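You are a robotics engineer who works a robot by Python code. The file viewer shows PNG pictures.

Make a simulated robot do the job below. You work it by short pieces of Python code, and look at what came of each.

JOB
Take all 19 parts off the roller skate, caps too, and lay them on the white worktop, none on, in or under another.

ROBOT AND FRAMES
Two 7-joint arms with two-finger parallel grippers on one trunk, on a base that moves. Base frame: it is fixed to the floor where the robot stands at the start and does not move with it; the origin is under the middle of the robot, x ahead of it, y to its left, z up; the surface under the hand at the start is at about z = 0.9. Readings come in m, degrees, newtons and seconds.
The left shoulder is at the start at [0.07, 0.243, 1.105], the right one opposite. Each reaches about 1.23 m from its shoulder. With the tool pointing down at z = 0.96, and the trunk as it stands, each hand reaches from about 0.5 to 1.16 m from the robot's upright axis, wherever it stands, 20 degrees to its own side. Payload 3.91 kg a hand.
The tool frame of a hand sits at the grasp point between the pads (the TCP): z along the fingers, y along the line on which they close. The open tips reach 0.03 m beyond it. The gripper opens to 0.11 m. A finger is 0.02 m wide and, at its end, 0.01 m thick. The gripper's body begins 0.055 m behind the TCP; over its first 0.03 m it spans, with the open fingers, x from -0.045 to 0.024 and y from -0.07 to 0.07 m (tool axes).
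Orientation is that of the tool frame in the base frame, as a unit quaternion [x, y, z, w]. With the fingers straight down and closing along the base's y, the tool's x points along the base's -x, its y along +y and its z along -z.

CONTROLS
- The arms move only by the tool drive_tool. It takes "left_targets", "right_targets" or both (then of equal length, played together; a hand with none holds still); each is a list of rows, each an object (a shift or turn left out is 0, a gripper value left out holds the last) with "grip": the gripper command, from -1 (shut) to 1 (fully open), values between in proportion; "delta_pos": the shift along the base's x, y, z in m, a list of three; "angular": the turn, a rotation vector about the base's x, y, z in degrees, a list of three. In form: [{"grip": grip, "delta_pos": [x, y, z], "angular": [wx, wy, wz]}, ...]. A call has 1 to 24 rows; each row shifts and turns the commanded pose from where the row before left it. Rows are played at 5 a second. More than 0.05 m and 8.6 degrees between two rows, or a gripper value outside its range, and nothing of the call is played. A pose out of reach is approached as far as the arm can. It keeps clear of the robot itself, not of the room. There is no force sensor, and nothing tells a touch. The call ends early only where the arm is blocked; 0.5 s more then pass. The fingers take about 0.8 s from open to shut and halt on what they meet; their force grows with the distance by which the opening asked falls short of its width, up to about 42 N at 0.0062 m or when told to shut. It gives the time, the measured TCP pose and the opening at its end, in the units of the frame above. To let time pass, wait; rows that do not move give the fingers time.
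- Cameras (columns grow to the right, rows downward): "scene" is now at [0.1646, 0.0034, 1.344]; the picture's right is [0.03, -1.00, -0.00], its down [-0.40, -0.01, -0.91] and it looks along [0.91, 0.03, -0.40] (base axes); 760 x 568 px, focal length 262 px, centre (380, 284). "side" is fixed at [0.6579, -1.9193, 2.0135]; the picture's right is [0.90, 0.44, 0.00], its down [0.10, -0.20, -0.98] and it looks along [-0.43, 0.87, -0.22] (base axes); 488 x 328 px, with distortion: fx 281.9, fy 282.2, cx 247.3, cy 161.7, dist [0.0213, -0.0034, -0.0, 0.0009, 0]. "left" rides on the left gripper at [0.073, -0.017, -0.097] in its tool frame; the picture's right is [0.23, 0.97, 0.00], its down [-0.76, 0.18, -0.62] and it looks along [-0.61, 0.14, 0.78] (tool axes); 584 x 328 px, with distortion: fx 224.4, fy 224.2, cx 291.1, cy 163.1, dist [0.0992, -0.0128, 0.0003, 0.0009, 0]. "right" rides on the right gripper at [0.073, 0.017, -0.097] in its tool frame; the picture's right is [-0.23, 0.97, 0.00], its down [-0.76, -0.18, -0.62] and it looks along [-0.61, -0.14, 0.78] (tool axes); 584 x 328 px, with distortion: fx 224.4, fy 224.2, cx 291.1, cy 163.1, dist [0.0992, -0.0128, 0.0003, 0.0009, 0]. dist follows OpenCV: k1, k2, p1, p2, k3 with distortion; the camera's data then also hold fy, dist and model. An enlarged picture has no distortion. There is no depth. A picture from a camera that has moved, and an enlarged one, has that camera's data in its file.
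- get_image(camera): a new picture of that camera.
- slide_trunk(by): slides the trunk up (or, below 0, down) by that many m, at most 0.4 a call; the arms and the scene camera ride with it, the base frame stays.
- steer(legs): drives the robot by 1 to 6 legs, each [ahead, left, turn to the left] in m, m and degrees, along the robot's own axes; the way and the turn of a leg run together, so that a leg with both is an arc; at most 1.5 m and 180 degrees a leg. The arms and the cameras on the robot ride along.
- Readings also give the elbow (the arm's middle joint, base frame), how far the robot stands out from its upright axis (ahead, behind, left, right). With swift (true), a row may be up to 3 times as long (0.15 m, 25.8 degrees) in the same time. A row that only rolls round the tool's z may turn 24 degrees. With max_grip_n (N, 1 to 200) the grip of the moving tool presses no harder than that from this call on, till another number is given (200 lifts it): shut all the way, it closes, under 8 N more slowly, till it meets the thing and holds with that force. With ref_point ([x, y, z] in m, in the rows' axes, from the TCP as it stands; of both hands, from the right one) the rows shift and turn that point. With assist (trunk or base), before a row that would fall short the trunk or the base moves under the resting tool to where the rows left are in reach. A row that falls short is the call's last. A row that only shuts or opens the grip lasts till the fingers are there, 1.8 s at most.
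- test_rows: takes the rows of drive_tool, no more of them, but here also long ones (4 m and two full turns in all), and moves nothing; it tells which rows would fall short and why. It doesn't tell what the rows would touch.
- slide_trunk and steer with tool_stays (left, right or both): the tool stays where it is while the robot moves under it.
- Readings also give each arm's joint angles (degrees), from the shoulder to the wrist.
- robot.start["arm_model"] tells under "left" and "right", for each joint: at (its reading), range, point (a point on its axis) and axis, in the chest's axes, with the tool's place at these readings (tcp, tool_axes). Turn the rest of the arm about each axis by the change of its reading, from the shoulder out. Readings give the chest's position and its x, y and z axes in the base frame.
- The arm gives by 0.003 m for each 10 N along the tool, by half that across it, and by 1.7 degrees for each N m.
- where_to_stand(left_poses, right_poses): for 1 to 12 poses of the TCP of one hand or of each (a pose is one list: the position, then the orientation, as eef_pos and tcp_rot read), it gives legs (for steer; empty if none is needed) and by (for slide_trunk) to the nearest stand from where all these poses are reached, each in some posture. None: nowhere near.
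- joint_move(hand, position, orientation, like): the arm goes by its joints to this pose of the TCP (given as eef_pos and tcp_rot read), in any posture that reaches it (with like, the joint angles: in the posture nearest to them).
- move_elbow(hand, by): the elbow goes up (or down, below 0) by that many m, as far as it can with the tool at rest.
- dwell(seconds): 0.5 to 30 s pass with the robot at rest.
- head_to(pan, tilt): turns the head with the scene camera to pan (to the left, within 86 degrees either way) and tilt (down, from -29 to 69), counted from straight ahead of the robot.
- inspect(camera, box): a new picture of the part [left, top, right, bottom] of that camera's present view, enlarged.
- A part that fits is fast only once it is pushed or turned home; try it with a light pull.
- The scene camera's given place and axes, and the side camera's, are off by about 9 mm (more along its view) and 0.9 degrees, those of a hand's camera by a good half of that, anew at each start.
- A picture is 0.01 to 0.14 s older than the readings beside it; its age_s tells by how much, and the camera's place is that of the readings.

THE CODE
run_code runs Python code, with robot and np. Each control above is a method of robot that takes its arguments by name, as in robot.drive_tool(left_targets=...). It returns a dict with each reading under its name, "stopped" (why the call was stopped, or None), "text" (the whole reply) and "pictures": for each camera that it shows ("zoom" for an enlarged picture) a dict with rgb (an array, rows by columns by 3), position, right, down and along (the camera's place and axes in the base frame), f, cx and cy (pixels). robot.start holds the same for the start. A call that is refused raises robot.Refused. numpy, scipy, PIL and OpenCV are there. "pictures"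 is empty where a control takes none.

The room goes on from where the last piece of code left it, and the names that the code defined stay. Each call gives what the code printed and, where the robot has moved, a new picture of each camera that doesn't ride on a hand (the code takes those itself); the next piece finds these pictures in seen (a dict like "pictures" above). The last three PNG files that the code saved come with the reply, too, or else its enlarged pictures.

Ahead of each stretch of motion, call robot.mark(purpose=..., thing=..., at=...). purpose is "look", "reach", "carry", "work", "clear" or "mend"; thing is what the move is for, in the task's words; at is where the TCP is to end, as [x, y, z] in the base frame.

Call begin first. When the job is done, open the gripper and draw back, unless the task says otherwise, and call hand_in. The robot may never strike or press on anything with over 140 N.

Request:
begin()

```text
The code runs in /workdir/runs/start0.
clock: 0.0
left_eef_pos: [0.6108, 0.1979, 1.3103]
left_tcp_rot: [0.0, 1.0, 0.0, 0.0]
left_gripper_width: 0.1102
left_joint angles: [113.9, 46.3, -72.9, 109.0, -61.1, 115.2, -108.2]
left_elbow: [0.432, 0.6064, 1.2769]
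right_eef_pos: [0.6219, -0.2748, 1.3647]
right_tcp_rot: [0.001, 1.0, 0.0, 0.0]
right_gripper_width: 0.1103
right_joint angles: [-17.6, 138.1, 44.9, 102.8, -42.1, 93.8, -138.5]
right_elbow: [0.2233, -0.5843, 1.496]
trunk travel left (down, up): [-0.55, 0.39]
robot x, y, heading: [-0.0006, 0.0014, 0.2]
stands out: [0.68, 0.27, 0.699, 0.685]
chest position: [0.0094, -0.0, 1.1044]
chest axes: [[1.0, 0.0, -0.0078], [0.0, 1.0, 0.0001], [0.0078, -0.0001, 1.0]]
head pan, tilt: [1.9, 23.4]
at 0 s; pictures: scene, side
```

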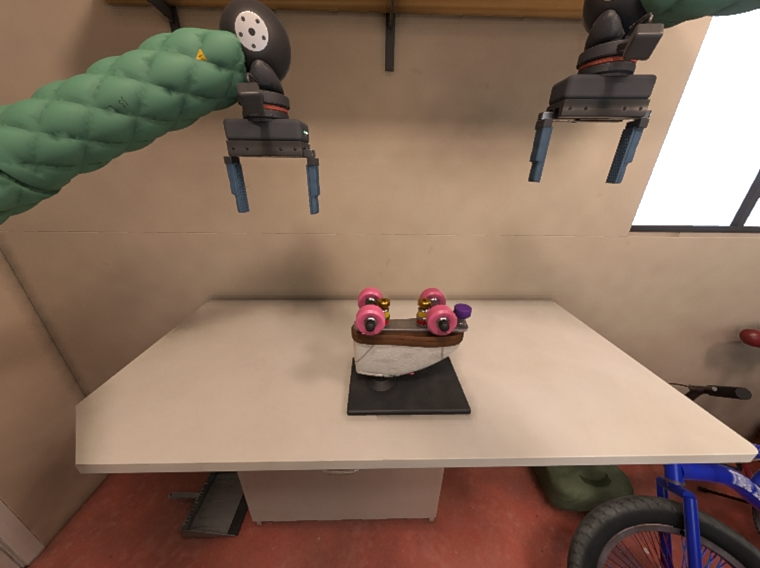

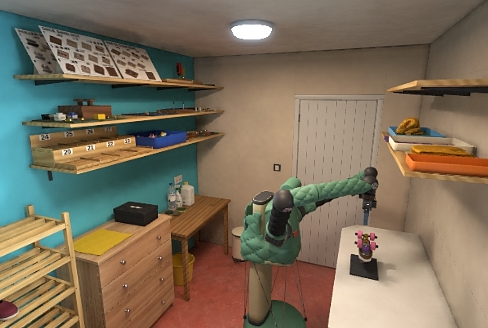

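```python
import json
print({k:v for k,v in robot.start.items() if k not in('pictures','text')})
from PIL import Image
def save(p,name):
    Image.fromarray(p['rgb']).save(name)
r=robot.inspect(camera='scene',box=[340,275,485,385])
print(r['pictures'].keys()); z=r['pictures']['zoom']; print({k:v for k,v in z.items() if k!='rgb'}, z['rgb'].shape)
save(z,'a.png')
r=robot.inspect(camera='side',box=[335,220,400,285])
save(r['pictures']['zoom'],'b.png')
r=robot.get_image(camera='left'); l=r['pictures']['left']
r=robot.get_image(camera='right'); rr=r['pictures']['right']
Image.fromarray(np.vstack([l['rgb'],rr['rgb']])).save('c.png')
```

```text
{'stopped': None, 'clock': 0.0, 'left_eef_pos': [0.6108, 0.1979, 1.3103], 'left_tcp_rot': [0.0, 1.0, 0.0, 0.0], 'left_gripper_width': 0.1102, 'left_joint angles': [113.9, 46.3, -72.9, 109.0, -61.1, 115.2, -108.2], 'left_elbow': [0.432, 0.6064, 1.2769], 'right_eef_pos': [0.6219, -0.2748, 1.3647], 'right_tcp_rot': [0.001, 1.0, 0.0, 0.0], 'right_gripper_width': 0.1103, 'right_joint angles': [-17.6, 138.1, 44.9, 102.8, -42.1, 93.8, -138.5], 'right_elbow': [0.2233, -0.5843, 1.496], 'trunk travel left (down, up)': [-0.55, 0.39], 'robot x, y, heading': [-0.0006, 0.0014, 0.2], 'stands out': [0.68, 0.27, 0.699, 0.685], 'chest position': [0.0094, -0.0, 1.1044], 'chest axes': [[1.0, 0.0, -0.0078], [0.0, 1.0, 0.0001], [0.0078, -0.0001, 1.0]], 'head pan, tilt': [1.9, 23.4], 'arm_model': {'left': {'at': [113.88, 46.32, -72.95, 108.96, -61.11, 115.19, -108.21], 'range': [[-66.0, 170.0], [-23.0, 147.0], [-147.0, 147.0], [2.0, 144.0], [-164.0, 164.0], [-115.0, 115.0], [-172.0, 172.0]], 'point': [[0.0614, 0.156, 0.0012], [0.0614, 0.2426, 0.0012], [0.1635, 0.36, 0.0473], [0.4207, 0.6092, 0.1755], [0.4932, 0.4894, 0.2607], [0.5873, 0.1976, 0.4066], [0.588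, 0.1976, 0.3516]], 'axis': [[0.0, -1.0, 0.0001], [-0.4118, 0.0001, 0.9113], [-0.6294, -0.7232, -0.2844], [0.587, -0.2026, -0.7838], [-0.2771, 0.8594, -0.4296], [0.9496, 0.313, 0.0138], [-0.0145, 0.0, 0.9999]], 'slides': [False, False, False, False, False, False, False], 'tcp': [0.59, 0.1976, 0.2166], 'tool_axes': [[-0.9999, -0.0006, -0.0145], [-0.0006, 1.0, 0.0], [0.0145, 0.0, -0.9999]]}, 'right': {'at': [-17.61, 138.07, 44.89, 102.82, -42.09, 93.8, -138.51], 'range': [[-66.0, 170.0], [-23.0, 147.0], [-147.0, 147.0], [2.0, 144.0], [-164.0, 164.0], [-115.0, 115.0], [-172.0, 172.0]], 'point': [[0.0614, -0.1557, 0.0012], [0.0614, -0.2424, 0.0012], [0.097, -0.3508, 0.1166], [0.2105, -0.5842, 0.3947], [0.3445, -0.4986, 0.4348], [0.598, -0.2745, 0.4612], [0.5989, -0.2745, 0.4062]], 'axis': [[0.0, -1.0, 0.0001], [-0.9554, 0.0, 0.2952], [0.2196, -0.6681, 0.7109], [-0.5346, 0.5271, 0.6605], [0.747, 0.6602, 0.0777], [-0.6616, 0.7498, -0.0103], [0.0154, -0.0002, -0.9999]], 'slides': [False, False, False, False, False, False, False], 'tcp': [0.601, -0.2745, 0.2712], 'tool_axes': [[-0.9999, 0.0011, -0.0154], [0.0011, 1.0, -0.0001], [0.0154, -0.0002, -0.9999]]}}}
dict_keys(['zoom'])
{'position': array([0.1646, 0.0034, 1.344 ]), 'right': array([ 3.340e-02, -9.994e-01, -4.000e-04]), 'down': array([-0.4038, -0.0132, -0.9148]), 'along': array([ 0.9142,  0.0307, -0.404 ]), 'f': 1350.9, 'cx': 212.2, 'cy': 46.5, 'age_s': 0.117} (568, 760, 3)
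at 0 s; pictures: a.png, b.png, c.png
```

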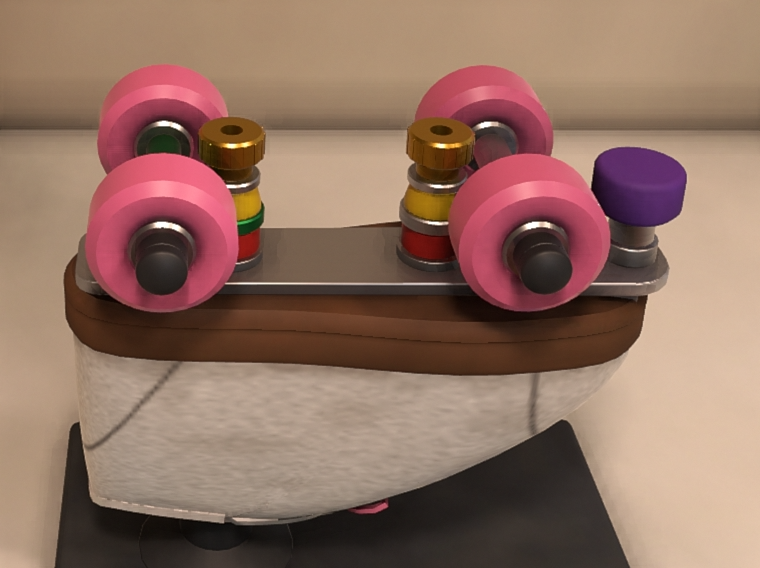

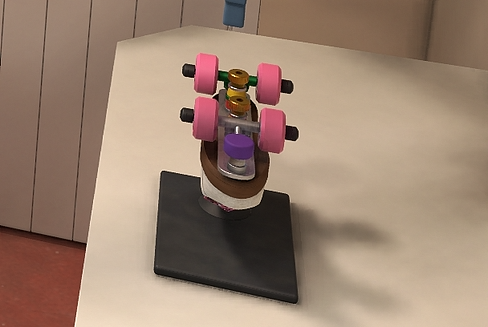

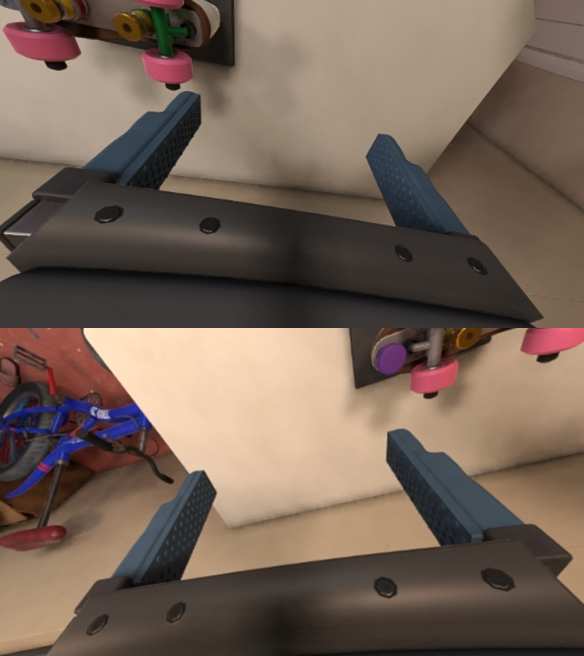

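```python
def zoom(cam,box,name=None):
    r=robot.inspect(camera=cam,box=box); z=r['pictures']['zoom']
    if name: save(z,name)
    return z
z1=zoom('scene',[352,284,412,338],'a.png')
z2=zoom('scene',[412,284,478,338],'b.png')
z3=zoom('side',[352,226,382,250],'c.png')
for z in (z1,z2,z3): print({k:v for k,v in z.items() if k!='rgb'}, z['rgb'].shape)
```

```text
{'position': array([0.1646, 0.0034, 1.344 ]), 'right': array([ 3.340e-02, -9.994e-01, -4.000e-04]), 'down': array([-0.4038, -0.0132, -0.9148]), 'along': array([ 0.9142,  0.0307, -0.404 ]), 'f': 2751.9, 'cx': 359.0, 'cy': 0.0, 'age_s': 0.117} (568, 760, 3)
{'position': array([0.1646, 0.0034, 1.344 ]), 'right': array([ 3.340e-02, -9.994e-01, -4.000e-04]), 'down': array([-0.4038, -0.0132, -0.9148]), 'along': array([ 0.9142,  0.0307, -0.404 ]), 'f': 2751.9, 'cx': -303.7, 'cy': 0.0, 'age_s': 0.117} (568, 760, 3)
{'position': array([ 0.6579, -1.9193,  2.0135]), 'right': array([0.8968, 0.4424, 0.    ]), 'down': array([ 0.0981, -0.1988, -0.9751]), 'along': array([-0.4314,  0.8745, -0.2216]), 'f': 3867.2, 'cx': -1387.4, 'cy': -875.6, 'age_s': 0.1} (327, 488, 3)
at 0 s; pictures: a.png, b.png, c.png
```

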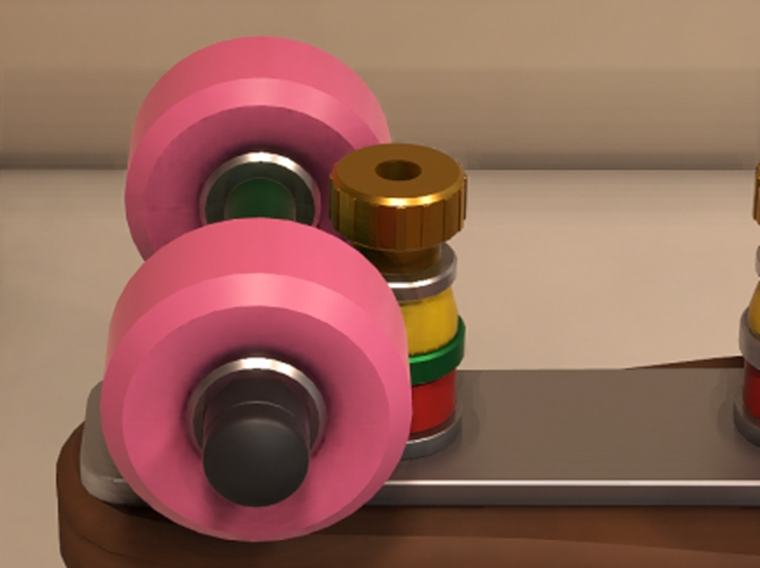

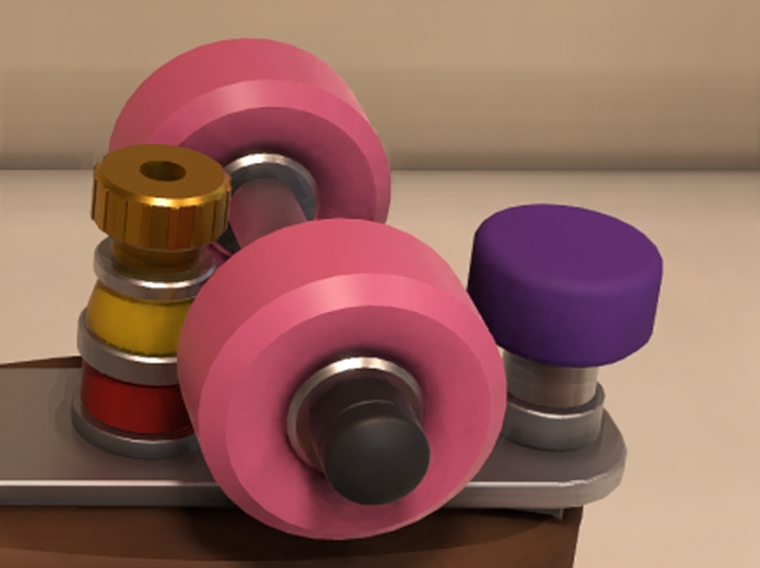

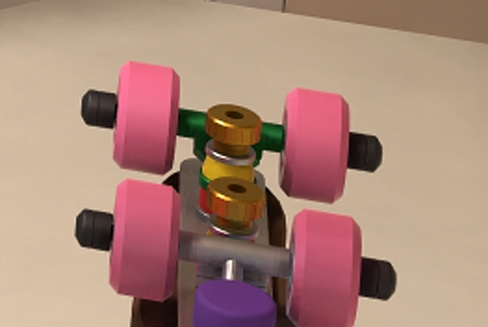

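```python
z4=zoom('left',[0,0,240,110],'a.png')
z5=zoom('right',[350,0,584,110],'b.png')
for z in (z4,z5): print({k:v for k,v in z.items() if k!='rgb'}, z['rgb'].shape)
print({k:v for k,v in l.items() if k!='rgb'})
```

```text
{'position': array([0.5369, 0.18  , 1.4085]), 'right': array([-2.288e-01,  9.735e-01,  6.000e-04]), 'down': array([0.762 , 0.1787, 0.6224]), 'along': array([ 0.6058,  0.1428, -0.7827]), 'f': 614.9, 'cx': 717.9, 'cy': 435.8, 'age_s': 0.117} (327, 584, 3)
{'position': array([ 0.5479, -0.2584,  1.4632]), 'right': array([2.283e-01, 9.736e-01, 8.000e-04]), 'down': array([ 0.7611, -0.1791,  0.6234]), 'along': array([ 0.6071, -0.1417, -0.7818]), 'f': 635.6, 'cx': -158.7, 'cy': 450.5, 'age_s': 0.119} (327, 584, 3)
{'position': array([0.5369, 0.18  , 1.4085]), 'right': array([-2.288e-01,  9.735e-01,  6.000e-04]), 'down': array([0.762 , 0.1787, 0.6224]), 'along': array([ 0.6058,  0.1428, -0.7827]), 'f': 224.4, 'cx': 291.1, 'cy': 163.1, 'fy': 224.2, 'dist': array([ 0.0992, -0.0128,  0.0003,  0.0009,  0.    ]), 'model': 'radial', 'age_s': 0.117}
at 0 s; pictures: a.png, b.png
```

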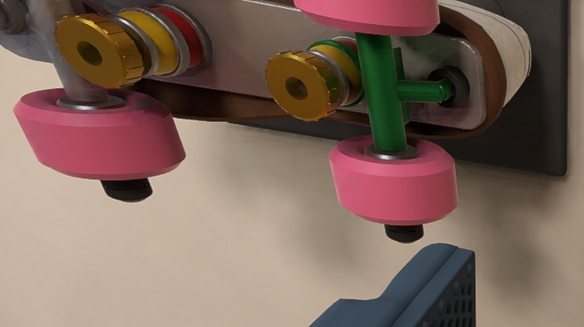

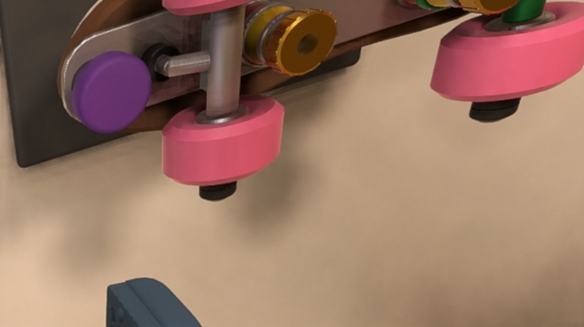

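```python
import cv2
from scipy.spatial.transform import Rotation as Rot
from scipy.optimize import least_squares
np.set_printoptions(precision=4,suppress=True,linewidth=150)
def ray(c,u,v):
    if 'dist' in c and c['dist'] is not None:
        K=np.array([[c['f'],0,c['cx']],[0,c.get('fy',c['f']),c['cy']],[0,0,1]])
        p=cv2.undistortPoints(np.array([[[u,v]]],float),K,np.array(c['dist']))[0,0]
        x,y=p
    else:
        x=(u-c['cx'])/c['f']; y=(v-c['cy'])/c['f']
    d=x*c['right']+y*c['down']+c['along']
    return np.array(c['position']),d/np.linalg.norm(d)
def proj(c,P):
    P=np.atleast_2d(P)-c['position']
    X=np.c_[P@c['right'],P@c['down'],P@c['along']]
    if 'dist' in c and c['dist'] is not None:
        K=np.array([[c['f'],0,c['cx']],[0,c.get('fy',c['f']),c['cy']],[0,0,1]])
        return cv2.projectPoints(X,np.zeros(3),np.zeros(3),K,np.array(c['dist']))[0][:,0]
    return np.c_[c['cx']+c['f']*X[:,0]/X[:,2],c['cy']+c['f']*X[:,1]/X[:,2]]
def tri(*obs):
    A=np.zeros((3,3));b=np.zeros(3);R=[]
    for c,u,v in obs:
        o,d=ray(c,u,v);M=np.eye(3)-np.outer(d,d);A+=M;b+=M@o;R.append((o,M))
    P=np.linalg.solve(A,b)
    return P,np.array([np.linalg.norm(M@(P-o)) for o,M in R])
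def onz(c,u,v,z):
    o,d=ray(c,u,v);return o+d*(z-o[2])/d[2]
print('rear nut',tri((z1,399,170),(z4,296,88),(z3,234,114)), tri((z1,399,170),(z4,296,88)))
print('front nut',tri((z2,161,171),(z4,88,52),(z5,308,43),(z3,237,188)),tri((z4,88,52),(z5,308,43)),tri((z2,161,171),(z4,88,52),(z5,308,43)))
print('toe',tri((z2,566,247),(z5,111,92),(z3,236,303)),tri((z2,566,247),(z5,111,92)))
print('rear near cap',tri((z1,256,460),(z3,83,107)))
print('front near cap',tri((z2,378,459),(z3,77,228)))
print('rear far cap',tri((z4,405,236),(z3,382,154)))
print('front far cap',tri((z4,128,196),(z5,218,194),(z3,396,281)))
s=robot.start['pictures']['scene']
for uv in [(76,465),(756,458),(212,299),(551,300),(76,405),(347,411),(471,410)]:
    print(uv,onz(s,*uv,0.9))
```

```text
rear nut (array([0.6114, 0.0139, 1.1127]), array([0.0027, 0.0122, 0.0117])) (array([0.6259, 0.0118, 1.1048]), array([0.0006, 0.0006]))
front nut (array([ 0.6213, -0.063 ,  1.1136]), array([0.006 , 0.0071, 0.0126, 0.015 ])) (array([ 0.6291, -0.0586,  1.1195]), array([0.0022, 0.0022])) (array([ 0.6287, -0.0627,  1.1121]), array([0.0083, 0.0013, 0.0084]))
toe (array([ 0.6241, -0.1423,  1.0948]), array([0.0028, 0.0133, 0.0111])) (array([ 0.6346, -0.142 ,  1.0908]), array([0.0064, 0.0064]))
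rear near cap (array([0.5319, 0.0301, 1.0964]), array([0.0052, 0.0052]))
front near cap (array([ 0.5426, -0.096 ,  1.0928]), array([0.0047, 0.0047]))
rear far cap (array([0.6772, 0.0485, 1.0935]), array([0.0105, 0.0105]))
front far cap (array([ 0.6921, -0.082 ,  1.0959]), array([0.0052, 0.01  , 0.0152]))
(76, 465) [0.4199 0.5101 0.9   ]
(756, 458) [ 0.4686 -0.6166  0.9   ]
(212, 299) [1.0109 0.6572 0.9   ]
(551, 300) [ 1.0438 -0.598   0.9   ]
(76, 405) [0.5345 0.6404 0.9   ]
(347, 411) [0.5384 0.0821 0.9   ]
(471, 410) [ 0.549  -0.1665  0.9   ]
at 0 s; pictures: none, as the robot has not moved
```

```python
zl=zoom('scene',[215,140,335,230],'a.png')
zr=zoom('scene',[515,105,655,200],'b.png')
zs=zoom('side',[345,185,395,230],'c.png')
for z in (zl,zr,zs): print({k:v for k,v in z.items() if k!='rgb'}, z['rgb'].shape)
def tipcorners(pos,quat,w):
    R=Rot.from_quat(quat).as_matrix()
    return np.array([np.array(pos)+R@np.array([x,s*(w/2+t),0.03]) for s in(1,-1) for x in(-.01,.01) for t in(0,.01)])
st=robot.start
print(proj(zl,tipcorners(st['left_eef_pos'],st['left_tcp_rot'],0.11)))
print(proj(zr,tipcorners(st['right_eef_pos'],st['right_tcp_rot'],0.11)))
print(proj(zs,tipcorners(st['left_eef_pos'],st['left_tcp_rot'],0.11)))
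print(proj(zs,tipcorners(st['right_eef_pos'],st['right_tcp_rot'],0.11)))
```

```text
{'position': array([0.1646, 0.0034, 1.344 ]), 'right': array([ 0.0334, -0.9994, -0.0004]), 'down': array([-0.4038, -0.0132, -0.9148]), 'along': array([ 0.9142,  0.0307, -0.404 ]), 'f': 1651.1, 'cx': 1042.7, 'cy': 908.8, 'age_s': 0.117} (568, 760, 3)
{'position': array([0.1646, 0.0034, 1.344 ]), 'right': array([ 0.0334, -0.9994, -0.0004]), 'down': array([-0.4038, -0.0132, -0.9148]), 'along': array([ 0.9142,  0.0307, -0.404 ]), 'f': 1420.2, 'cx': -732.9, 'cy': 997.9, 'age_s': 0.117} (568, 760, 3)
{'position': array([ 0.6579, -1.9193,  2.0135]), 'right': array([0.8968, 0.4424, 0.    ]), 'down': array([ 0.0981, -0.1988, -0.9751]), 'along': array([-0.4314,  0.8745, -0.2216]), 'f': 2059.6, 'cx': -647.2, 'cy': -169.2, 'age_s': 0.1} (327, 488, 3)
[[184.6689 435.1017]
 [148.6459 434.9408]
 [145.8155 445.915 ]
 [108.2972 445.7397]
 [584.1863 436.886 ]
 [620.8055 437.0495]
 [562.0627 447.8606]
 [600.2287 448.039 ]]
[[ 66.2402 404.3702]
 [ 32.1973 404.3564]
 [ 99.7561 405.8912]
 [ 64.1542 405.8756]
 [444.1876 404.5238]
 [478.8656 404.5378]
 [495.1754 406.0653]
 [531.4717 406.0812]]
[[272.264  107.7864]
 [272.7772 104.6636]
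 [250.7592 104.7046]
 [251.36   101.6075]
 [266.3199 143.9562]
 [265.7508 147.4192]
 [243.8016 140.5687]
 [243.1356 144.0017]]
[[263.531  232.6509]
 [264.2506 228.0623]
 [236.4887 228.0999]
 [237.3465 223.559 ]
 [255.0799 286.5359]
 [254.2594 291.7674]
 [226.4191 281.4055]
 [225.4418 286.5788]]
at 0 s; pictures: a.png, b.png, c.png
```

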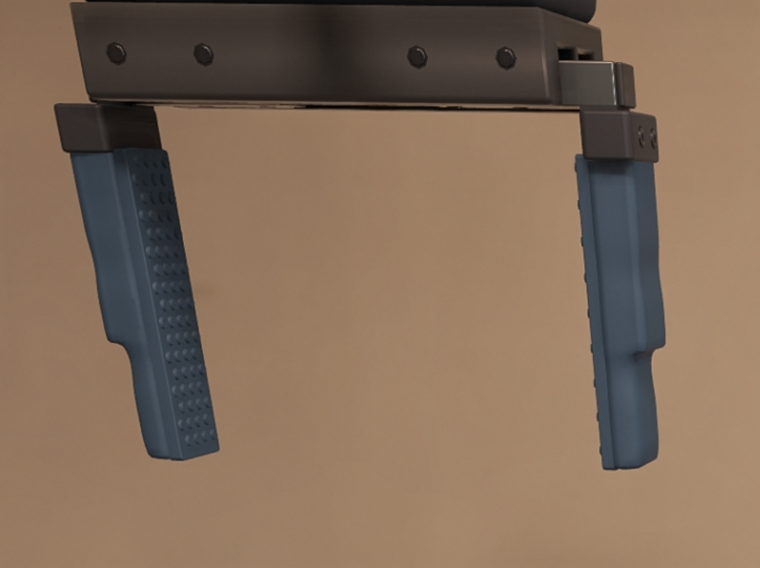

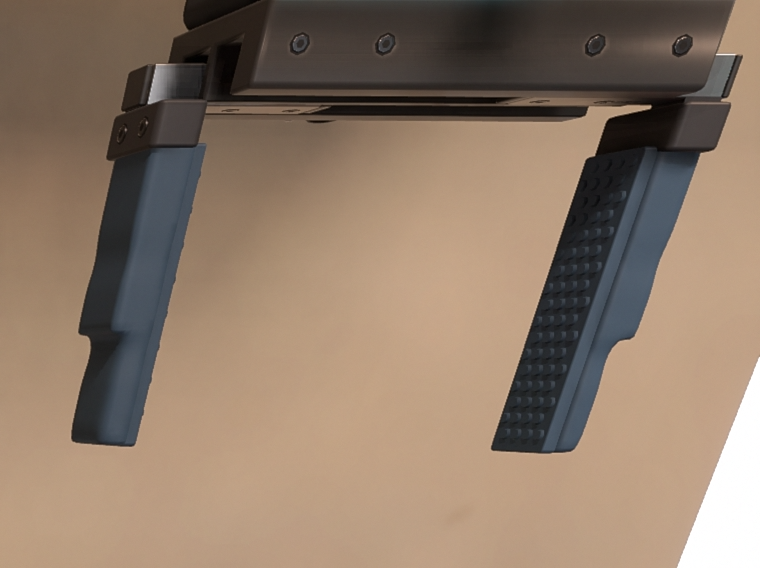

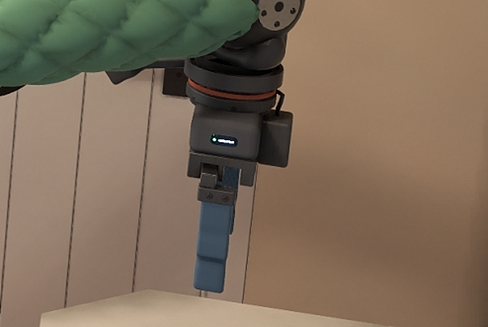

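```python
fl=zoom('left',[90,70,470,250],'a.png')
fr=zoom('right',[110,80,500,260],'b.png')
for z in (fl,fr): print({k:v for k,v in z.items() if k!='rgb'}, z['rgb'].shape)
print(proj(fl,tipcorners(st['left_eef_pos'],st['left_tcp_rot'],0.11)))
print(proj(fr,tipcorners(st['right_eef_pos'],st['right_tcp_rot'],0.11)))
```

```text
{'position': array([0.5369, 0.18  , 1.4085]), 'right': array([-0.2288,  0.9735,  0.0006]), 'down': array([0.762 , 0.1787, 0.6224]), 'along': array([ 0.6058,  0.1428, -0.7827]), 'f': 364.9, 'cx': 307.9, 'cy': 168.4, 'age_s': 0.117} (327, 584, 3)
{'position': array([ 0.5479, -0.2584,  1.4632]), 'right': array([0.2283, 0.9736, 0.0008]), 'down': array([ 0.7611, -0.1791,  0.6234]), 'along': array([ 0.6071, -0.1417, -0.7818]), 'f': 356.7, 'cx': 273.5, 'cy': 153.0, 'age_s': 0.119} (327, 584, 3)
[[424.6447 162.0029]
 [445.4143 166.0593]
 [445.2803 124.2773]
 [467.5223 129.0163]
 [169.3402 112.1415]
 [143.3772 107.0709]
 [169.2728  65.4688]
 [140.9319  59.4303]]
[[411.8764  96.8286]
 [437.2396  91.9042]
 [412.3704  51.1668]
 [440.064   45.3068]
 [162.0028 145.3432]
 [141.6376 149.2973]
 [142.1236 108.3513]
 [120.3027 112.9686]]
at 0 s; pictures: a.png, b.png
```

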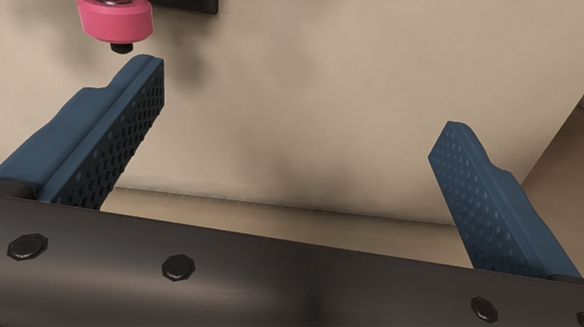

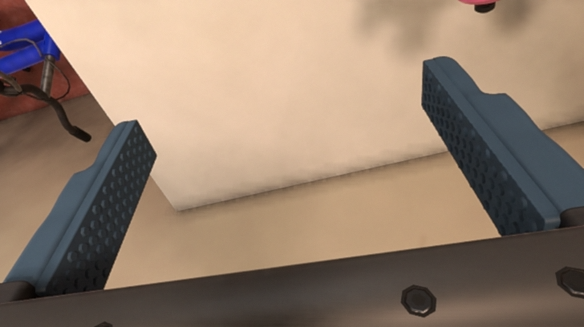

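```python
CAL={n:np.zeros(6) for n in('scene','side','left','right')}
def cor(c,name,p=None):
    p=CAL[name] if p is None else p
    R=np.c_[c['right'],c['down'],c['along']]
    U,_,Vt=np.linalg.svd(R);R=U@Vt
    R2=R@Rot.from_rotvec(p[3:]).as_matrix()
    d={k:v for k,v in c.items()}
    d['position']=np.array(c['position'])+R@p[:3];d['right'],d['down'],d['along']=R2.T
    return d
OBS=[] # (camname,cam,landmark,u,v,sigma px)
KN=[]  # (camname,cam,pos,quat,tool pt,u,v,sigma)
def kn(n,c,h,pt,u,v,s=1.5,S=None):
    S=S or st
    KN.append((n,c,np.array(S[h+'_eef_pos']),Rot.from_quat(S[h+'_tcp_rot']).as_matrix(),np.array(pt),u,v,s))
w=0.055
kn('scene',zl,'left',[.01,w,.03],181,459,3);kn('scene',zl,'left',[-.01,w,.03],219,450,3);kn('scene',zl,'left',[.01,-w,.03],603,469,3)
kn('scene',zr,'right',[.01,w,.03],134,446,3);kn('scene',zr,'right',[.01,-w,.03],545,452,3);kn('scene',zr,'right',[-.01,-w,.03],491,449,3)
kn('side',zs,'right',[0,-w-.008,.03],209,291,2)
kn('left',fl,'left',[-.01,w,.03],428,158);kn('left',fl,'left',[.01,w,.03],448,122);kn('left',fl,'left',[-.01,-w,.03],164,104);kn('left',fl,'left',[.01,-w,.03],163,59)
kn('right',fr,'right',[-.01,w,.03],421,105);kn('right',fr,'right',[.01,w,.03],424,61);kn('right',fr,'right',[-.01,-w,.03],157,156);kn('right',fr,'right',[.01,-w,.03],135,120)
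def ob(n,c,L,u,v,s=1.5): OBS.append((n,c,L,u,v,s))
ob('scene',z1,'nutR',399,170,2);ob('left',z4,'nutR',296,88,1);ob('side',z3,'nutR',234,114,2)
ob('scene',z2,'nutF',161,171,2);ob('left',z4,'nutF',88,52,1);ob('right',z5,'nutF',308,43,1);ob('side',z3,'nutF',237,188,2)
ob('scene',z2,'toe',566,247,3);ob('right',z5,'toe',111,92,2);ob('side',z3,'toe',236,303,3)
ob('scene',z1,'capRN',256,460,4);ob('side',z3,'capRN',83,107,3)
ob('scene',z2,'capFN',378,459,4);ob('side',z3,'capFN',77,228,3)
ob('left',z4,'capRF',405,236,4);ob('side',z3,'capRF',382,154,3)
ob('left',z4,'capFF',128,196,4);ob('right',z5,'capFF',218,194,4);ob('side',z3,'capFF',396,281,3)
LM={}
def BA(verbose=True):
    names=sorted({o[2] for o in OBS})
    for L in names:
        if L not in LM: LM[L]=tri(*[(cor(o[1],o[0]),o[3],o[4]) for o in OBS if o[2]==L])[0]
    cn=list(CAL)
    x0=np.r_[np.concatenate([CAL[n] for n in cn]),np.concatenate([LM[L] for L in names]),0,0,0]
    def res(x,det=False):
        cal={n:x[6*i:6*i+6] for i,n in enumerate(cn)};lm={L:x[24+3*i:27+3*i] for i,L in enumerate(names)};e=x[-3:]
        r=[];D=[]
        for n,c,L,u,v,s in OBS:
            d=proj(cor(c,n,cal[n]),lm[L])[0]-[u,v];r+=list(d/s);D.append((n,L,d.round(1)))
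        for n,c,p,R,pt,u,v,s in KN:
            q=pt+np.array([np.sign(pt[0])*e[0],np.sign(pt[1])*e[1],e[2]])
            d=proj(cor(c,n,cal[n]),p+R@q)[0]-[u,v];r+=list(d/s);D.append((n,'kn',d.round(1)))
        for n in cn:
            k=1 if n in('scene','side') else .55
            r+=list(cal[n][:3]/(np.array([.005,.005,.008])*k))+list(cal[n][3:]/(np.radians(.6)*k))
        r+=list(e/.001)
        return D if det else np.array(r)
    S=least_squares(res,x0,x_scale=0.01)
    x=S.x;cov=np.linalg.inv(S.jac.T@S.jac);sd=np.sqrt(np.diag(cov))
    for i,n in enumerate(cn):
        CAL[n]=x[6*i:6*i+6]
        if verbose: print(n,CAL[n][:3]*1000,np.degrees(CAL[n][3:]))
    for i,L in enumerate(names):
        LM[L]=x[24+3*i:27+3*i]
        if verbose: print(L,LM[L],sd[24+3*i:27+3*i]*1000)
    print('e',x[-3:],'cost',S.cost)
    return res(x,True)
D=BA();print(D)
```

```text
scene [-3.9978 -6.1776  0.5758] [ 0.2238 -0.4393 -1.0608]
side [ 1.9536 -1.3332  3.8047] [0.1427 0.7768 0.2332]
left [0.0586 1.8551 1.6566] [-0.0267  0.1191 -0.1004]
right [-0.3796 -5.0849  5.5903] [-0.189  -0.0237  0.0435]
capFF [ 0.702  -0.0817  1.0945] [1.4373 1.4312 1.8919]
capFN [ 0.5647 -0.0915  1.0953] [1.5707 1.0862 1.5527]
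capRF [0.6928 0.0501 1.0942] [1.577  1.8562 2.191 ]
capRN [0.5553 0.0397 1.0955] [1.6812 0.998  1.6687]
nutF [ 0.6312 -0.0606  1.1149] [1.0383 0.6573 1.3412]
nutR [0.6256 0.019  1.1147] [0.9786 0.5919 1.3378]
toe [ 0.6367 -0.1399  1.098 ] [1.1795 0.7989 1.4516]
e [-0.0004  0.0011 -0.0003] cost 15.432286733421298
[('scene', 'nutR', array([-1. , -0.4])), ('left', 'nutR', array([-0.3, -0.1])), ('side', 'nutR', array([0.2, 1.8])), ('scene', 'nutF', array([-0.3, -1.5])), ('left', 'nutF', array([ 0.3, -0.2])), ('right', 'nutF', array([-0.5, -0.4])), ('side', 'nutF', array([-0.1,  0.7])), ('scene', 'toe', array([2.4, 2.6])), ('right', 'toe', array([3. , 2.1])), ('side', 'toe', array([ 0.1, -1.8])), ('scene', 'capRN', array([0.4, 1. ])), ('side', 'capRN', array([ 1.1, -1.5])), ('scene', 'capFN', array([0.7, 1.7])), ('side', 'capFN', array([ 2. , -2.2])), ('left', 'capRF', array([-0.2,  3.1])), ('side', 'capRF', array([-1.5,  0.5])), ('left', 'capFF', array([0.8, 0.9])), ('right', 'capFF', array([-0.9,  2. ])), ('side', 'capFF', array([-1.4, -0.3])), ('scene', 'kn', array([0.7, 1.1])), ('scene', 'kn', array([-0.6, -0.5])), ('scene', 'kn', array([0.7, 0.2])), ('scene', 'kn', array([ 0.4, -0.8])), ('scene', 'kn', array([-2.7, -0.2])), ('scene', 'kn', array([ 1. , -0.3])), ('side', 'kn', array([-0.1, -0.5])), ('left', 'kn', array([-0.1, -0.1])), ('left', 'kn', array([ 0.2, -0.9])), ('left', 'kn', array([-0.3,  1.2])), ('left', 'kn', array([0.2, 0.3])), ('right', 'kn', array([0.7, 0.1])), ('right', 'kn', array([-0.9, -0.8])), ('right', 'kn', array([-0.9, -0.3])), ('right', 'kn', array([ 0.8, -0.1]))]
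at 0 s; pictures: none, as the robot has not moved
```

```python
def frame():
    global C0,A,B,ZA
    a=(LM['capFF']-LM['capFN'])+(LM['capRF']-LM['capRN']);b=LM['nutR']-LM['toe']
    print('yaw',np.degrees(np.arctan2(a[1],a[0])),np.degrees(np.arctan2(-b[0],b[1])))
frame()
yaw=np.radians(4.1);A=np.array([np.cos(yaw),np.sin(yaw),0]);B=np.array([-np.sin(yaw),np.cos(yaw),0]);Z=np.array([0,0,1.])
C0=(LM['nutR']+LM['nutF'])/2;C0[2]=0
def S(a,b,z): return C0+a*A+b*B+z*Z
def toS(P): P=np.array(P)-C0;return np.array([P@A,P@B,P[2]])
for L in LM: print(L,toS(LM[L]))
def circ(c,ax,r,n=60):
    ax=np.array(ax,float);u=np.cross(ax,[0.3,0.5,0.81]);u/=np.linalg.norm(u);v=np.cross(ax,u);t=np.linspace(0,2*np.pi,n)
    return c+r*(np.outer(np.cos(t),u)+np.outer(np.sin(t),v))
def overlay(c,name,curves,fn=None,col=(0,255,255)):
    im=np.ascontiguousarray(c['rgb']).copy();cc=cor(c,name)
    for cv in curves:
        p=proj(cc,cv)
        if len(p)==1: cv2.drawMarker(im,tuple(int(round(x)) for x in p[0]),col,cv2.MARKER_CROSS,9,1)
        else: cv2.polylines(im,[np.round(p*16).astype(np.int32)],False,col,1,cv2.LINE_AA,4)
    if fn: Image.fromarray(im).save(fn)
    return im
# heights on front face of the front stack
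def hz(c,name,u,v,P,r):
    o,d=ray(cor(c,name),u,v);q=o[:2]-P[:2];dd=d[:2]
    a_=dd@dd;b_=2*q@dd;c_=q@q-r*r;t=(-b_-np.sqrt(max(b_*b_-4*a_*c_,0)))/(2*a_);return (o+t*d)[2]
for nm,u,v,r in[('nut top',172,207,.0128),('nut bot',168,250,.0128),('neck bot',162,270,.0085),('wash top',160,284,.0118),('wash bot',158,299,.0118),('yel bot',152,355,.0118),('ring top',152,362,.0135),('ring bot',150,385,.0135),('red bot',146,432,.0115),('base w top',146,440,.013),('base w bot',144,457,.013)]:
    print(nm,round(hz(z2,'scene',u,v,LM['nutF'],r),4))
for nm,u,v,r in[('toe top',578,290,.0172),('toe bot',570,366,.0172),('stem bot',558,406,.009),('boss top',556,415,.011),('boss bot',552,449,.011)]:
    print(nm,round(hz(z2,'scene',u,v,LM['toe'],r),4))
ZA=1.095
cv=[]
for b in(.066,-.066):
    for s_ in(1,-1):
        for a,r in[(.024,.0235),(.028,.027),(.049,.027),(.053,.0235),(.053,.009),(.066,.009)]:
            cv.append(circ(S(s_*a,b,ZA),A,r))
overlay(z1,'scene',cv,'a.png');overlay(z3,'side',cv,'b.png');
Image.fromarray(np.vstack([overlay(z4,'left',cv),overlay(z5,'right',cv)])).save('c.png')
sc=cor(s,'scene')
for uv in [(76,465),(756,458),(212,299),(551,300),(76,405),(347,414),(471,413)]:
    print(uv,onz(sc,*uv,0.9))
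```

```text
yaw 4.1912716137592305 3.9870880939244526
capFF [ 0.0691 -0.066   1.0945]
capFN [-0.0686 -0.066   1.0953]
capRF [0.0693 0.0661 1.0942]
capRN [-0.0686  0.0656  1.0955]
nutF [-0.0001 -0.0399  1.1149]
nutR [0.0001 0.0399 1.1147]
toe [-0.0003 -0.1193  1.098 ]
nut top 1.1138
nut bot 1.1048
neck bot 1.0982
wash top 1.097
wash bot 1.0938
yel bot 1.0817
ring top 1.0812
ring bot 1.0762
red bot 1.0646
base w top 1.0637
base w bot 1.0599
toe top 1.0987
toe bot 1.0826
stem bot 1.0688
boss top 1.068
boss bot 1.0604
(76, 465) [0.4172 0.5114 0.9   ]
(756, 458) [ 0.4935 -0.6359  0.9   ]
(212, 299) [1.0064 0.6675 0.9   ]
(551, 300) [ 1.0934 -0.6112  0.9   ]
(76, 405) [0.5287 0.6413 0.9   ]
(347, 414) [0.5401 0.0855 0.9   ]
(471, 413) [ 0.5573 -0.1646  0.9   ]
at 0 s; pictures: a.png, b.png, c.png
```

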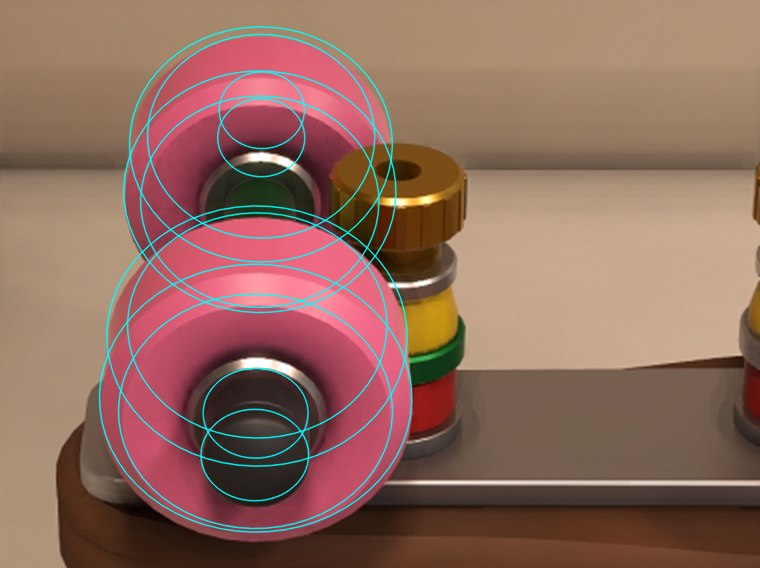

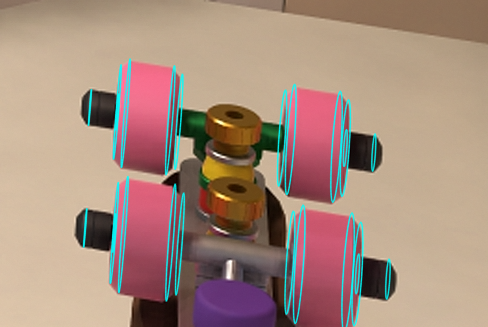

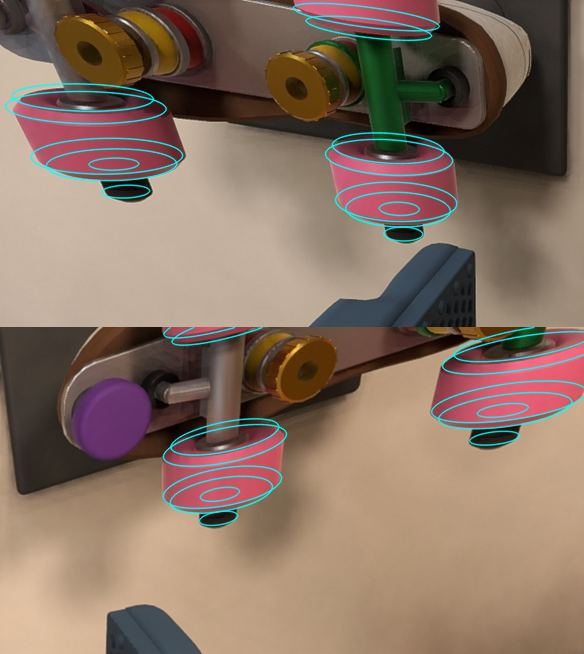

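```python
t1=zoom('scene',[55,390,175,480],'a.png')
t2=zoom('side',[330,220,430,290],'b.png')
t3=zoom('scene',[335,340,485,430],'c.png')
```

```text
at 0 s; pictures: a.png, b.png, c.png
```

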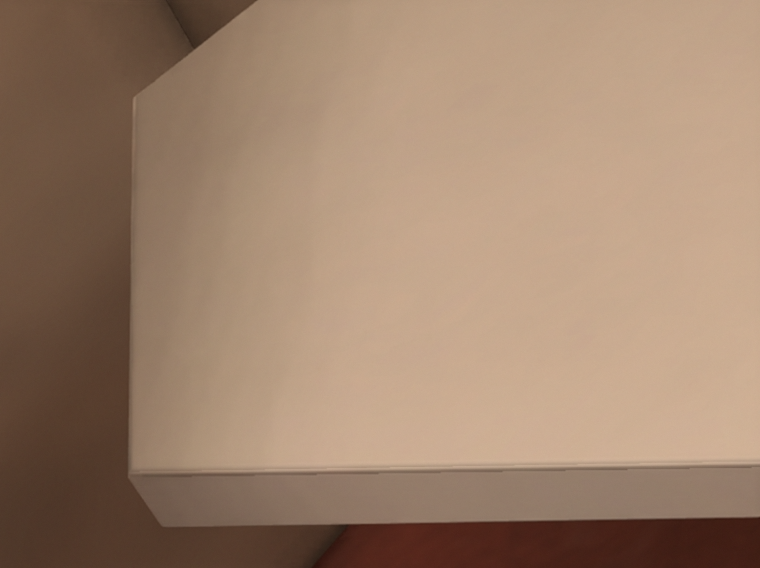

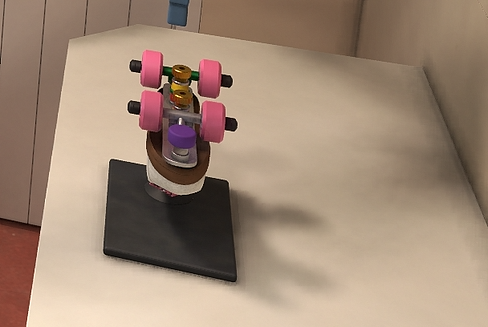

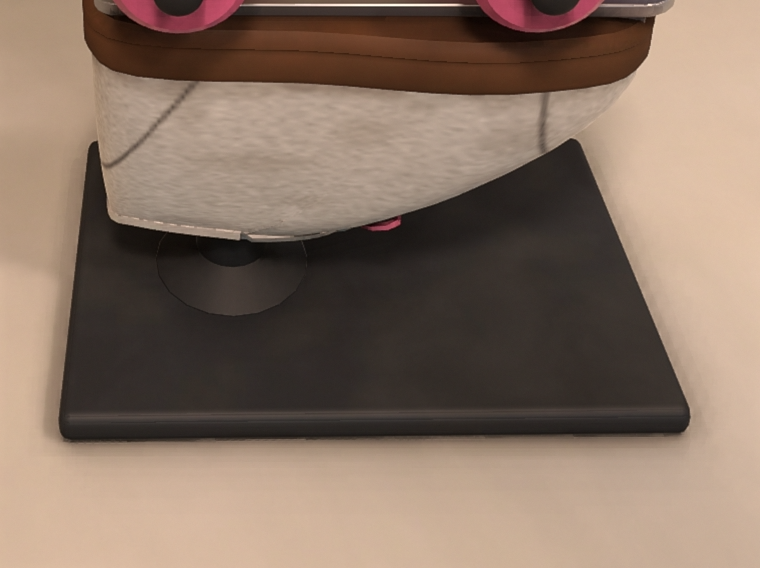

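```python
t4=zoom('left',[400,0,584,110],'a.png')
t5=zoom('left',[380,140,500,220],'b.png')
t6=zoom('right',[170,150,290,220],'c.png')
```

```text
at 0 s; pictures: a.png, b.png, c.png
```

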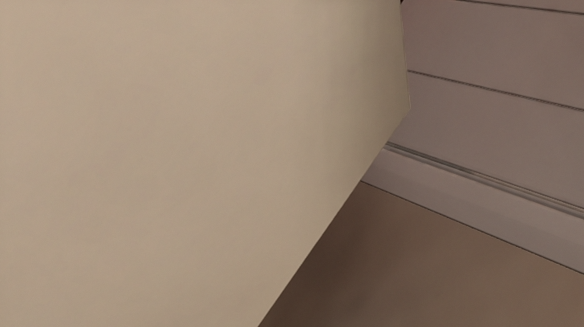

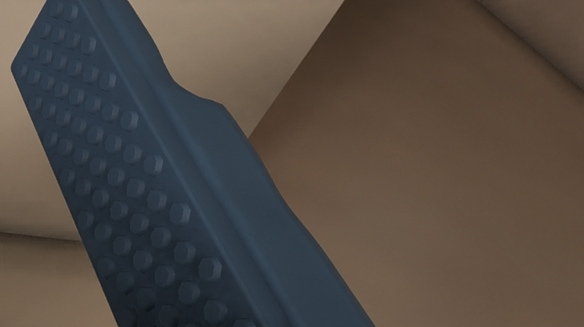

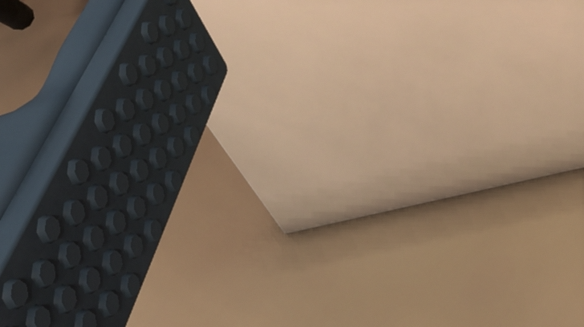

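```python
ob('scene',t1,'T1',130,472,2);ob('side',t2,'T1',68,40,1.5)
ob('scene',t1,'T2',134,97,2);ob('side',t2,'T2',141,24,3);ob('left',t4,'T2',410,109,2)
ob('scene',s,'T3',551.5,300,.7);ob('right',t6,'T3',286,234,2)
ob('scene',s,'T4',211.5,299,.7);ob('side',t2,'T4',421,66,2)
ob('scene',t3,'P1',62,438,3);ob('side',t2,'P1',110,165,3)
ob('scene',t3,'P2',688,431,3);ob('side',t2,'P2',103,255,2)
D=BA();print([d for d in D if d[1][0] in 'TP'])
AM=st['arm_model']
def fk(h,q,allp=False):
    m=AM[h];R=np.eye(3);t=np.zeros(3);pts=[]
    for i in range(7):
        p=np.array(m['point'][i]);ax=np.array(m['axis'][i]);ax=ax/np.linalg.norm(ax)
        pts.append(R@p+t)
        Ri=Rot.from_rotvec(ax*np.radians(q[i]-m['at'][i])).as_matrix()
        t=t+R@(p-Ri@p);R=R@Ri
    P=R@np.array(m['tcp'])+t;T=R@np.array(m['tool_axes']).T
    return (P,T,np.array(pts)) if allp else (P,T)
for h in('left','right'):
    P,T,pts=fk(h,AM[h]['at'],True);CH=np.array(st['chest axes']).T
    print(st['chest position']+CH@P,np.linalg.norm(pts[3]-pts[1]),np.linalg.norm(pts[5]-pts[3]),np.linalg.norm(P-pts[5]))
```

```text
scene [-3.9424 -6.0056  0.5983] [ 0.245  -0.4457 -1.0561]
side [ 3.31   -1.8708  3.1593] [0.1361 0.7321 0.2502]
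left [0.2347 1.6885 1.6833] [-0.0926  0.0475 -0.0489]
right [-0.4217 -5.0328  5.5945] [-0.1659 -0.0086  0.0373]
P1 [0.5356 0.0842 0.9018] [3.414  1.5611 4.2814]
P2 [ 0.5527 -0.1625  0.9026] [2.4277 1.5675 2.6817]
T1 [0.4177 0.5129 0.8998] [2.5697 5.8398 5.0506]
T2 [0.5298 0.6435 0.8978] [2.3717 5.1989 4.071 ]
T3 [ 1.1016 -0.6184  0.8963] [11.2587  8.0081  9.1553]
T4 [1.0031 0.6669 0.9024] [4.3837 5.5382 5.0441]
capFF [ 0.7018 -0.0818  1.0946] [1.4001 1.3632 1.8702]
capFN [ 0.5646 -0.0915  1.0954] [1.5124 0.9632 1.4817]
capRF [0.6926 0.05   1.0943] [1.5461 1.8206 2.1475]
capRN [0.5551 0.0397 1.0956] [1.6257 0.8986 1.6011]
nutF [ 0.631  -0.0606  1.115 ] [0.9987 0.5649 1.2922]
nutR [0.6255 0.019  1.1148] [0.9482 0.5233 1.2928]
toe [ 0.6366 -0.1398  1.0981] [1.1551 0.7387 1.3949]
e [-0.0004  0.0011 -0.0003] cost 16.26024171556251
[('scene', 'T1', array([0., 0.])), ('side', 'T1', array([ 0., -0.])), ('scene', 'T2', array([-0. , -0.1])), ('side', 'T2', array([-3.1,  0.6])), ('left', 'T2', array([-0.1,  0.3])), ('scene', 'T3', array([-0., -0.])), ('right', 'T3', array([-0., -0.])), ('scene', 'T4', array([-0. , -0.1])), ('side', 'T4', array([-0.2,  0.5])), ('scene', 'P1', array([-0. , -0.1])), ('side', 'P1', array([-0.4,  0.3])), ('scene', 'P2', array([0.1, 0.1])), ('side', 'P2', array([ 0.2, -0.1]))]
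[0.6011 0.1976 1.3164] 0.5421001199040635 0.5005769970743762 0.19001918324211378
[ 0.6125 -0.2745  1.3709] 0.5421257234258489 0.5004923475938468 0.1900236827345476
at 0 s; pictures: none, as the robot has not moved
```

```python
C0=(LM['nutR']+LM['nutF'])/2;C0[2]=0
def ori(d,y):
    d=np.array(d,float);d/=np.linalg.norm(d);y=np.array(y,float);y=y-d*(y@d);y/=np.linalg.norm(y)
    return np.c_[np.cross(y,d),y,d]
CH=Rot.from_rotvec([0,0.0145,0]).as_matrix()
def ik(h,P,T,q0,chest,wq=0.002):
    rg=np.array(AM[h]['range'],float)
    def res(q):
        p,t=fk(h,q);p=chest+CH@p;t=CH@t
        mid=rg.mean(1);hf=(rg[:,1]-rg[:,0])/2
        return np.r_[(p-P)*100,Rot.from_matrix(t@T.T).as_rotvec()*30,wq*(q-q0),0.3*((q-mid)/hf)**8]
    Sx=least_squares(res,np.clip(q0,rg[:,0]+.1,rg[:,1]-.1),bounds=(rg[:,0],rg[:,1]))
    q=Sx.x;mar=np.minimum(q-rg[:,0],rg[:,1]-q).min()
    return q,np.linalg.norm(Sx.fun[:6]),mar,chest+CH@fk(h,q,True)[2][3]
def cs(t): return np.cos(np.radians(t)),np.sin(np.radians(t))
def near(th,s=1): c,s_=cs(th);return ori(A*c-Z*s_,s*B)
def far(th,s=1): c,s_=cs(th);return ori(-A*c-Z*s_,s*B)
for dz in(0,.15,.3):
  chest=np.array([.0094,0,1.1044+dz]);print('trunk',dz)
  for h,b in(('left',.066),('right',-.066)):
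    q0=np.array(AM[h]['at'])
    for nm,P,T in[('near0',S(-.12,b,1.093),near(0)),('near30',S(-.11,b,1.105),near(30)),('near45',S(-.10,b,1.11),near(45)),('down',S(0,b,1.13),near(90)),('far45',S(.10,b,1.11),far(45)),('far30',S(.11,b,1.11),far(30))]:
        q,e,m,el=ik(h,P,T,q0,chest);print(' ',h,nm,q.round(0),round(e,2),round(m),el.round(2))
```

```text
trunk 0
  left near0 [ 144.   -0. -131.  144. -134.  105.  -25.] 5.92 0 [0.41 0.21 1.52]
  left near30 [ 126.   28. -104.  144. -119.   97.  -60.] 2.43 0 [0.48 0.46 1.38]
  left near45 [ 122.   34.  -97.  142. -108.   93.  -68.] 0.01 2 [0.48 0.51 1.35]
  left down [115.  36. -94. 115. -68.  91. -97.] 0.0 24 [0.49 0.53 1.29]
  left far45 [ 117.   24. -116.   85.  -27.  105. -122.] 0.0 10 [0.53 0.43 1.32]
  left far30 [ 117.   20. -122.   79.  -13.  113. -125.] 0.01 2 [0.54 0.4  1.32]
  right near0 [ -66.  147.   69.  144. -164.  106.  -68.] 10.54 0 [ 0.51 -0.51  1.28]
  right near30 [ -47.  142.   68.  144. -121.   80.  -72.] 5.45 0 [ 0.41 -0.55  1.4 ]
  right near45 [ -45.  138.   68.  144. -108.   75.  -79.] 0.95 0 [ 0.38 -0.58  1.4 ]
  right down [ -51.  143.   69.  115.  -61.   82. -114.] 0.01 4 [ 0.43 -0.54  1.37]
  right far45 [ -66.  147.   72.   91.  -34.  108. -124.] 5.71 0 [ 0.51 -0.51  1.28]
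  right far30 [ -66.  147.   68.   89.  -23.  113. -122.] 8.61 0 [ 0.51 -0.51  1.28]
trunk 0.15
  left near0 [ 129.  -17. -146.  144. -138.  114.   -3.] 2.52 0 [0.49 0.07 1.55]
  left near30 [ 115.   19. -119.  144. -137.  100.  -46.] 3.29 0 [0.55 0.39 1.45]
  left near45 [ 108.   30. -107.  144. -127.   95.  -60.] 0.84 0 [0.54 0.48 1.39]
  left down [100.  37. -94. 119. -82.  88. -94.] 0.0 25 [0.52 0.53 1.33]
  left far45 [ 103.   26. -110.   87.  -39.  100. -120.] 0.0 15 [0.56 0.45 1.35]
  left far30 [ 105.   22. -119.   80.  -23.  107. -126.] 0.0 8 [0.57 0.41 1.36]
  right near0 [ -66.  147.   54.  144. -164.   98.  -58.] 13.12 0 [ 0.51 -0.51  1.42]
  right near30 [ -66.  147.   58.  144. -147.   87.  -62.] 6.71 0 [ 0.51 -0.51  1.43]
  right near45 [ -59.  144.   58.  144. -128.   75.  -67.] 3.37 0 [ 0.47 -0.53  1.47]
  right down [ -58.  144.   61.  120.  -72.   70. -110.] 0.01 3 [ 0.47 -0.53  1.48]
  right far45 [ -66.  147.   59.   96.  -38.   93. -132.] 8.02 0 [ 0.51 -0.51  1.43]
  right far30 [ -66.  147.   56.   94.  -28.  100. -132.] 11.5 0 [ 0.51 -0.51  1.42]
trunk 0.3
  left near0 [ 112.  -13. -147.  138. -144.  115.   -8.] 6.15 0 [0.57 0.1  1.57]
  left near30 [ 105.   12. -136.  142. -154.  102.  -33.] 0.01 2 [0.59 0.33 1.51]
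  left near45 [  96.   26. -120.  141. -147.   95.  -53.] 0.01 3 [0.57 0.45 1.44]
  left down [ 87.  36. -96. 119. -97.  85. -93.] 0.0 25 [0.53 0.53 1.37]
  left far45 [  90.   26. -107.   84.  -50.   96. -122.] 0.0 19 [0.57 0.45 1.39]
  left far30 [  92.   21. -116.   75.  -34.  104. -129.] 0.0 11 [0.59 0.4  1.4 ]
  right near0 [ -66.  147.   42.  144. -164.   89.  -51.] 18.79 0 [ 0.51 -0.52  1.57]
  right near30 [ -66.  147.   38.  144. -164.   76.  -51.] 7.17 0 [ 0.51 -0.52  1.56]
  right near45 [ -66.  147.   41.  144. -153.   71.  -55.] 3.17 0 [ 0.51 -0.52  1.57]
  right down [ -66.  147.   52.  120.  -84.   59. -105.] 0.8 0 [ 0.51 -0.51  1.57]
  right far45 [ -66.  147.   47.  101.  -40.   77. -138.] 13.12 0 [ 0.51 -0.51  1.57]
  right far30 [ -66.  147.   45.   99.  -31.   85. -139.] 16.89 0 [ 0.51 -0.51  1.57]
at 0 s; pictures: none, as the robot has not moved
```

```python
Q0={'left':np.array([110,35,-95,115,-68,91,-97.]),'right':np.array([110,35,95,115,68,91,-80.])}
# find right-arm mirrored postures
chest=np.array([.0094,0,1.1044])
for q0 in([110,35,95,115,68,91,-80.],[110,35,-95,115,-68,91,-97.],[110,35,-95,115,112,-91,80.]):
    q,e,m,el=ik('right',S(0,-.066,1.13),near(90),np.array(q0),chest);print(q.round(0),round(e,2),round(m),el.round(2))
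cz=cor(zs,'side');Rr=Rot.from_quat(st['right_tcp_rot']).as_matrix()
for pt in([.073,.017,-.097],[.1,.017,-.097],[0,0,0],[0,0,-.19],[-.055,0,-.09]): print(pt,proj(cz,st['right_eef_pos']+Rr@np.array(pt)))
zz=zoom('scene',[545,0,685,110],'a.png')
zz2=zoom('scene',[200,50,330,160],'b.png')
zz3=zoom('side',[250,60,488,300],'c.png')
```

```text
[150. -23. 147. 106.  49.  82. 131.] 22.32 0 [ 0.35 -0.05  1.53]
[ 119.   39. -100.  115.  -66.   89. -110.] 0.0 26 [ 0.46 -0.56  1.31]
[119.  39. -99. 115. 114. -89.  70.] 0.0 26 [ 0.46 -0.56  1.31]
[0.073, 0.017, -0.097] [[130.4441  84.1437]]
[0.1, 0.017, -0.097] [[94.4239 79.2072]]
[0, 0, 0] [[217.6797 222.7732]]
[0, 0, -0.19] [[240.4168 -11.4017]]
[-0.055, 0, -0.09] [[306.8397 124.3849]]
at 0 s; pictures: a.png, b.png, c.png
```

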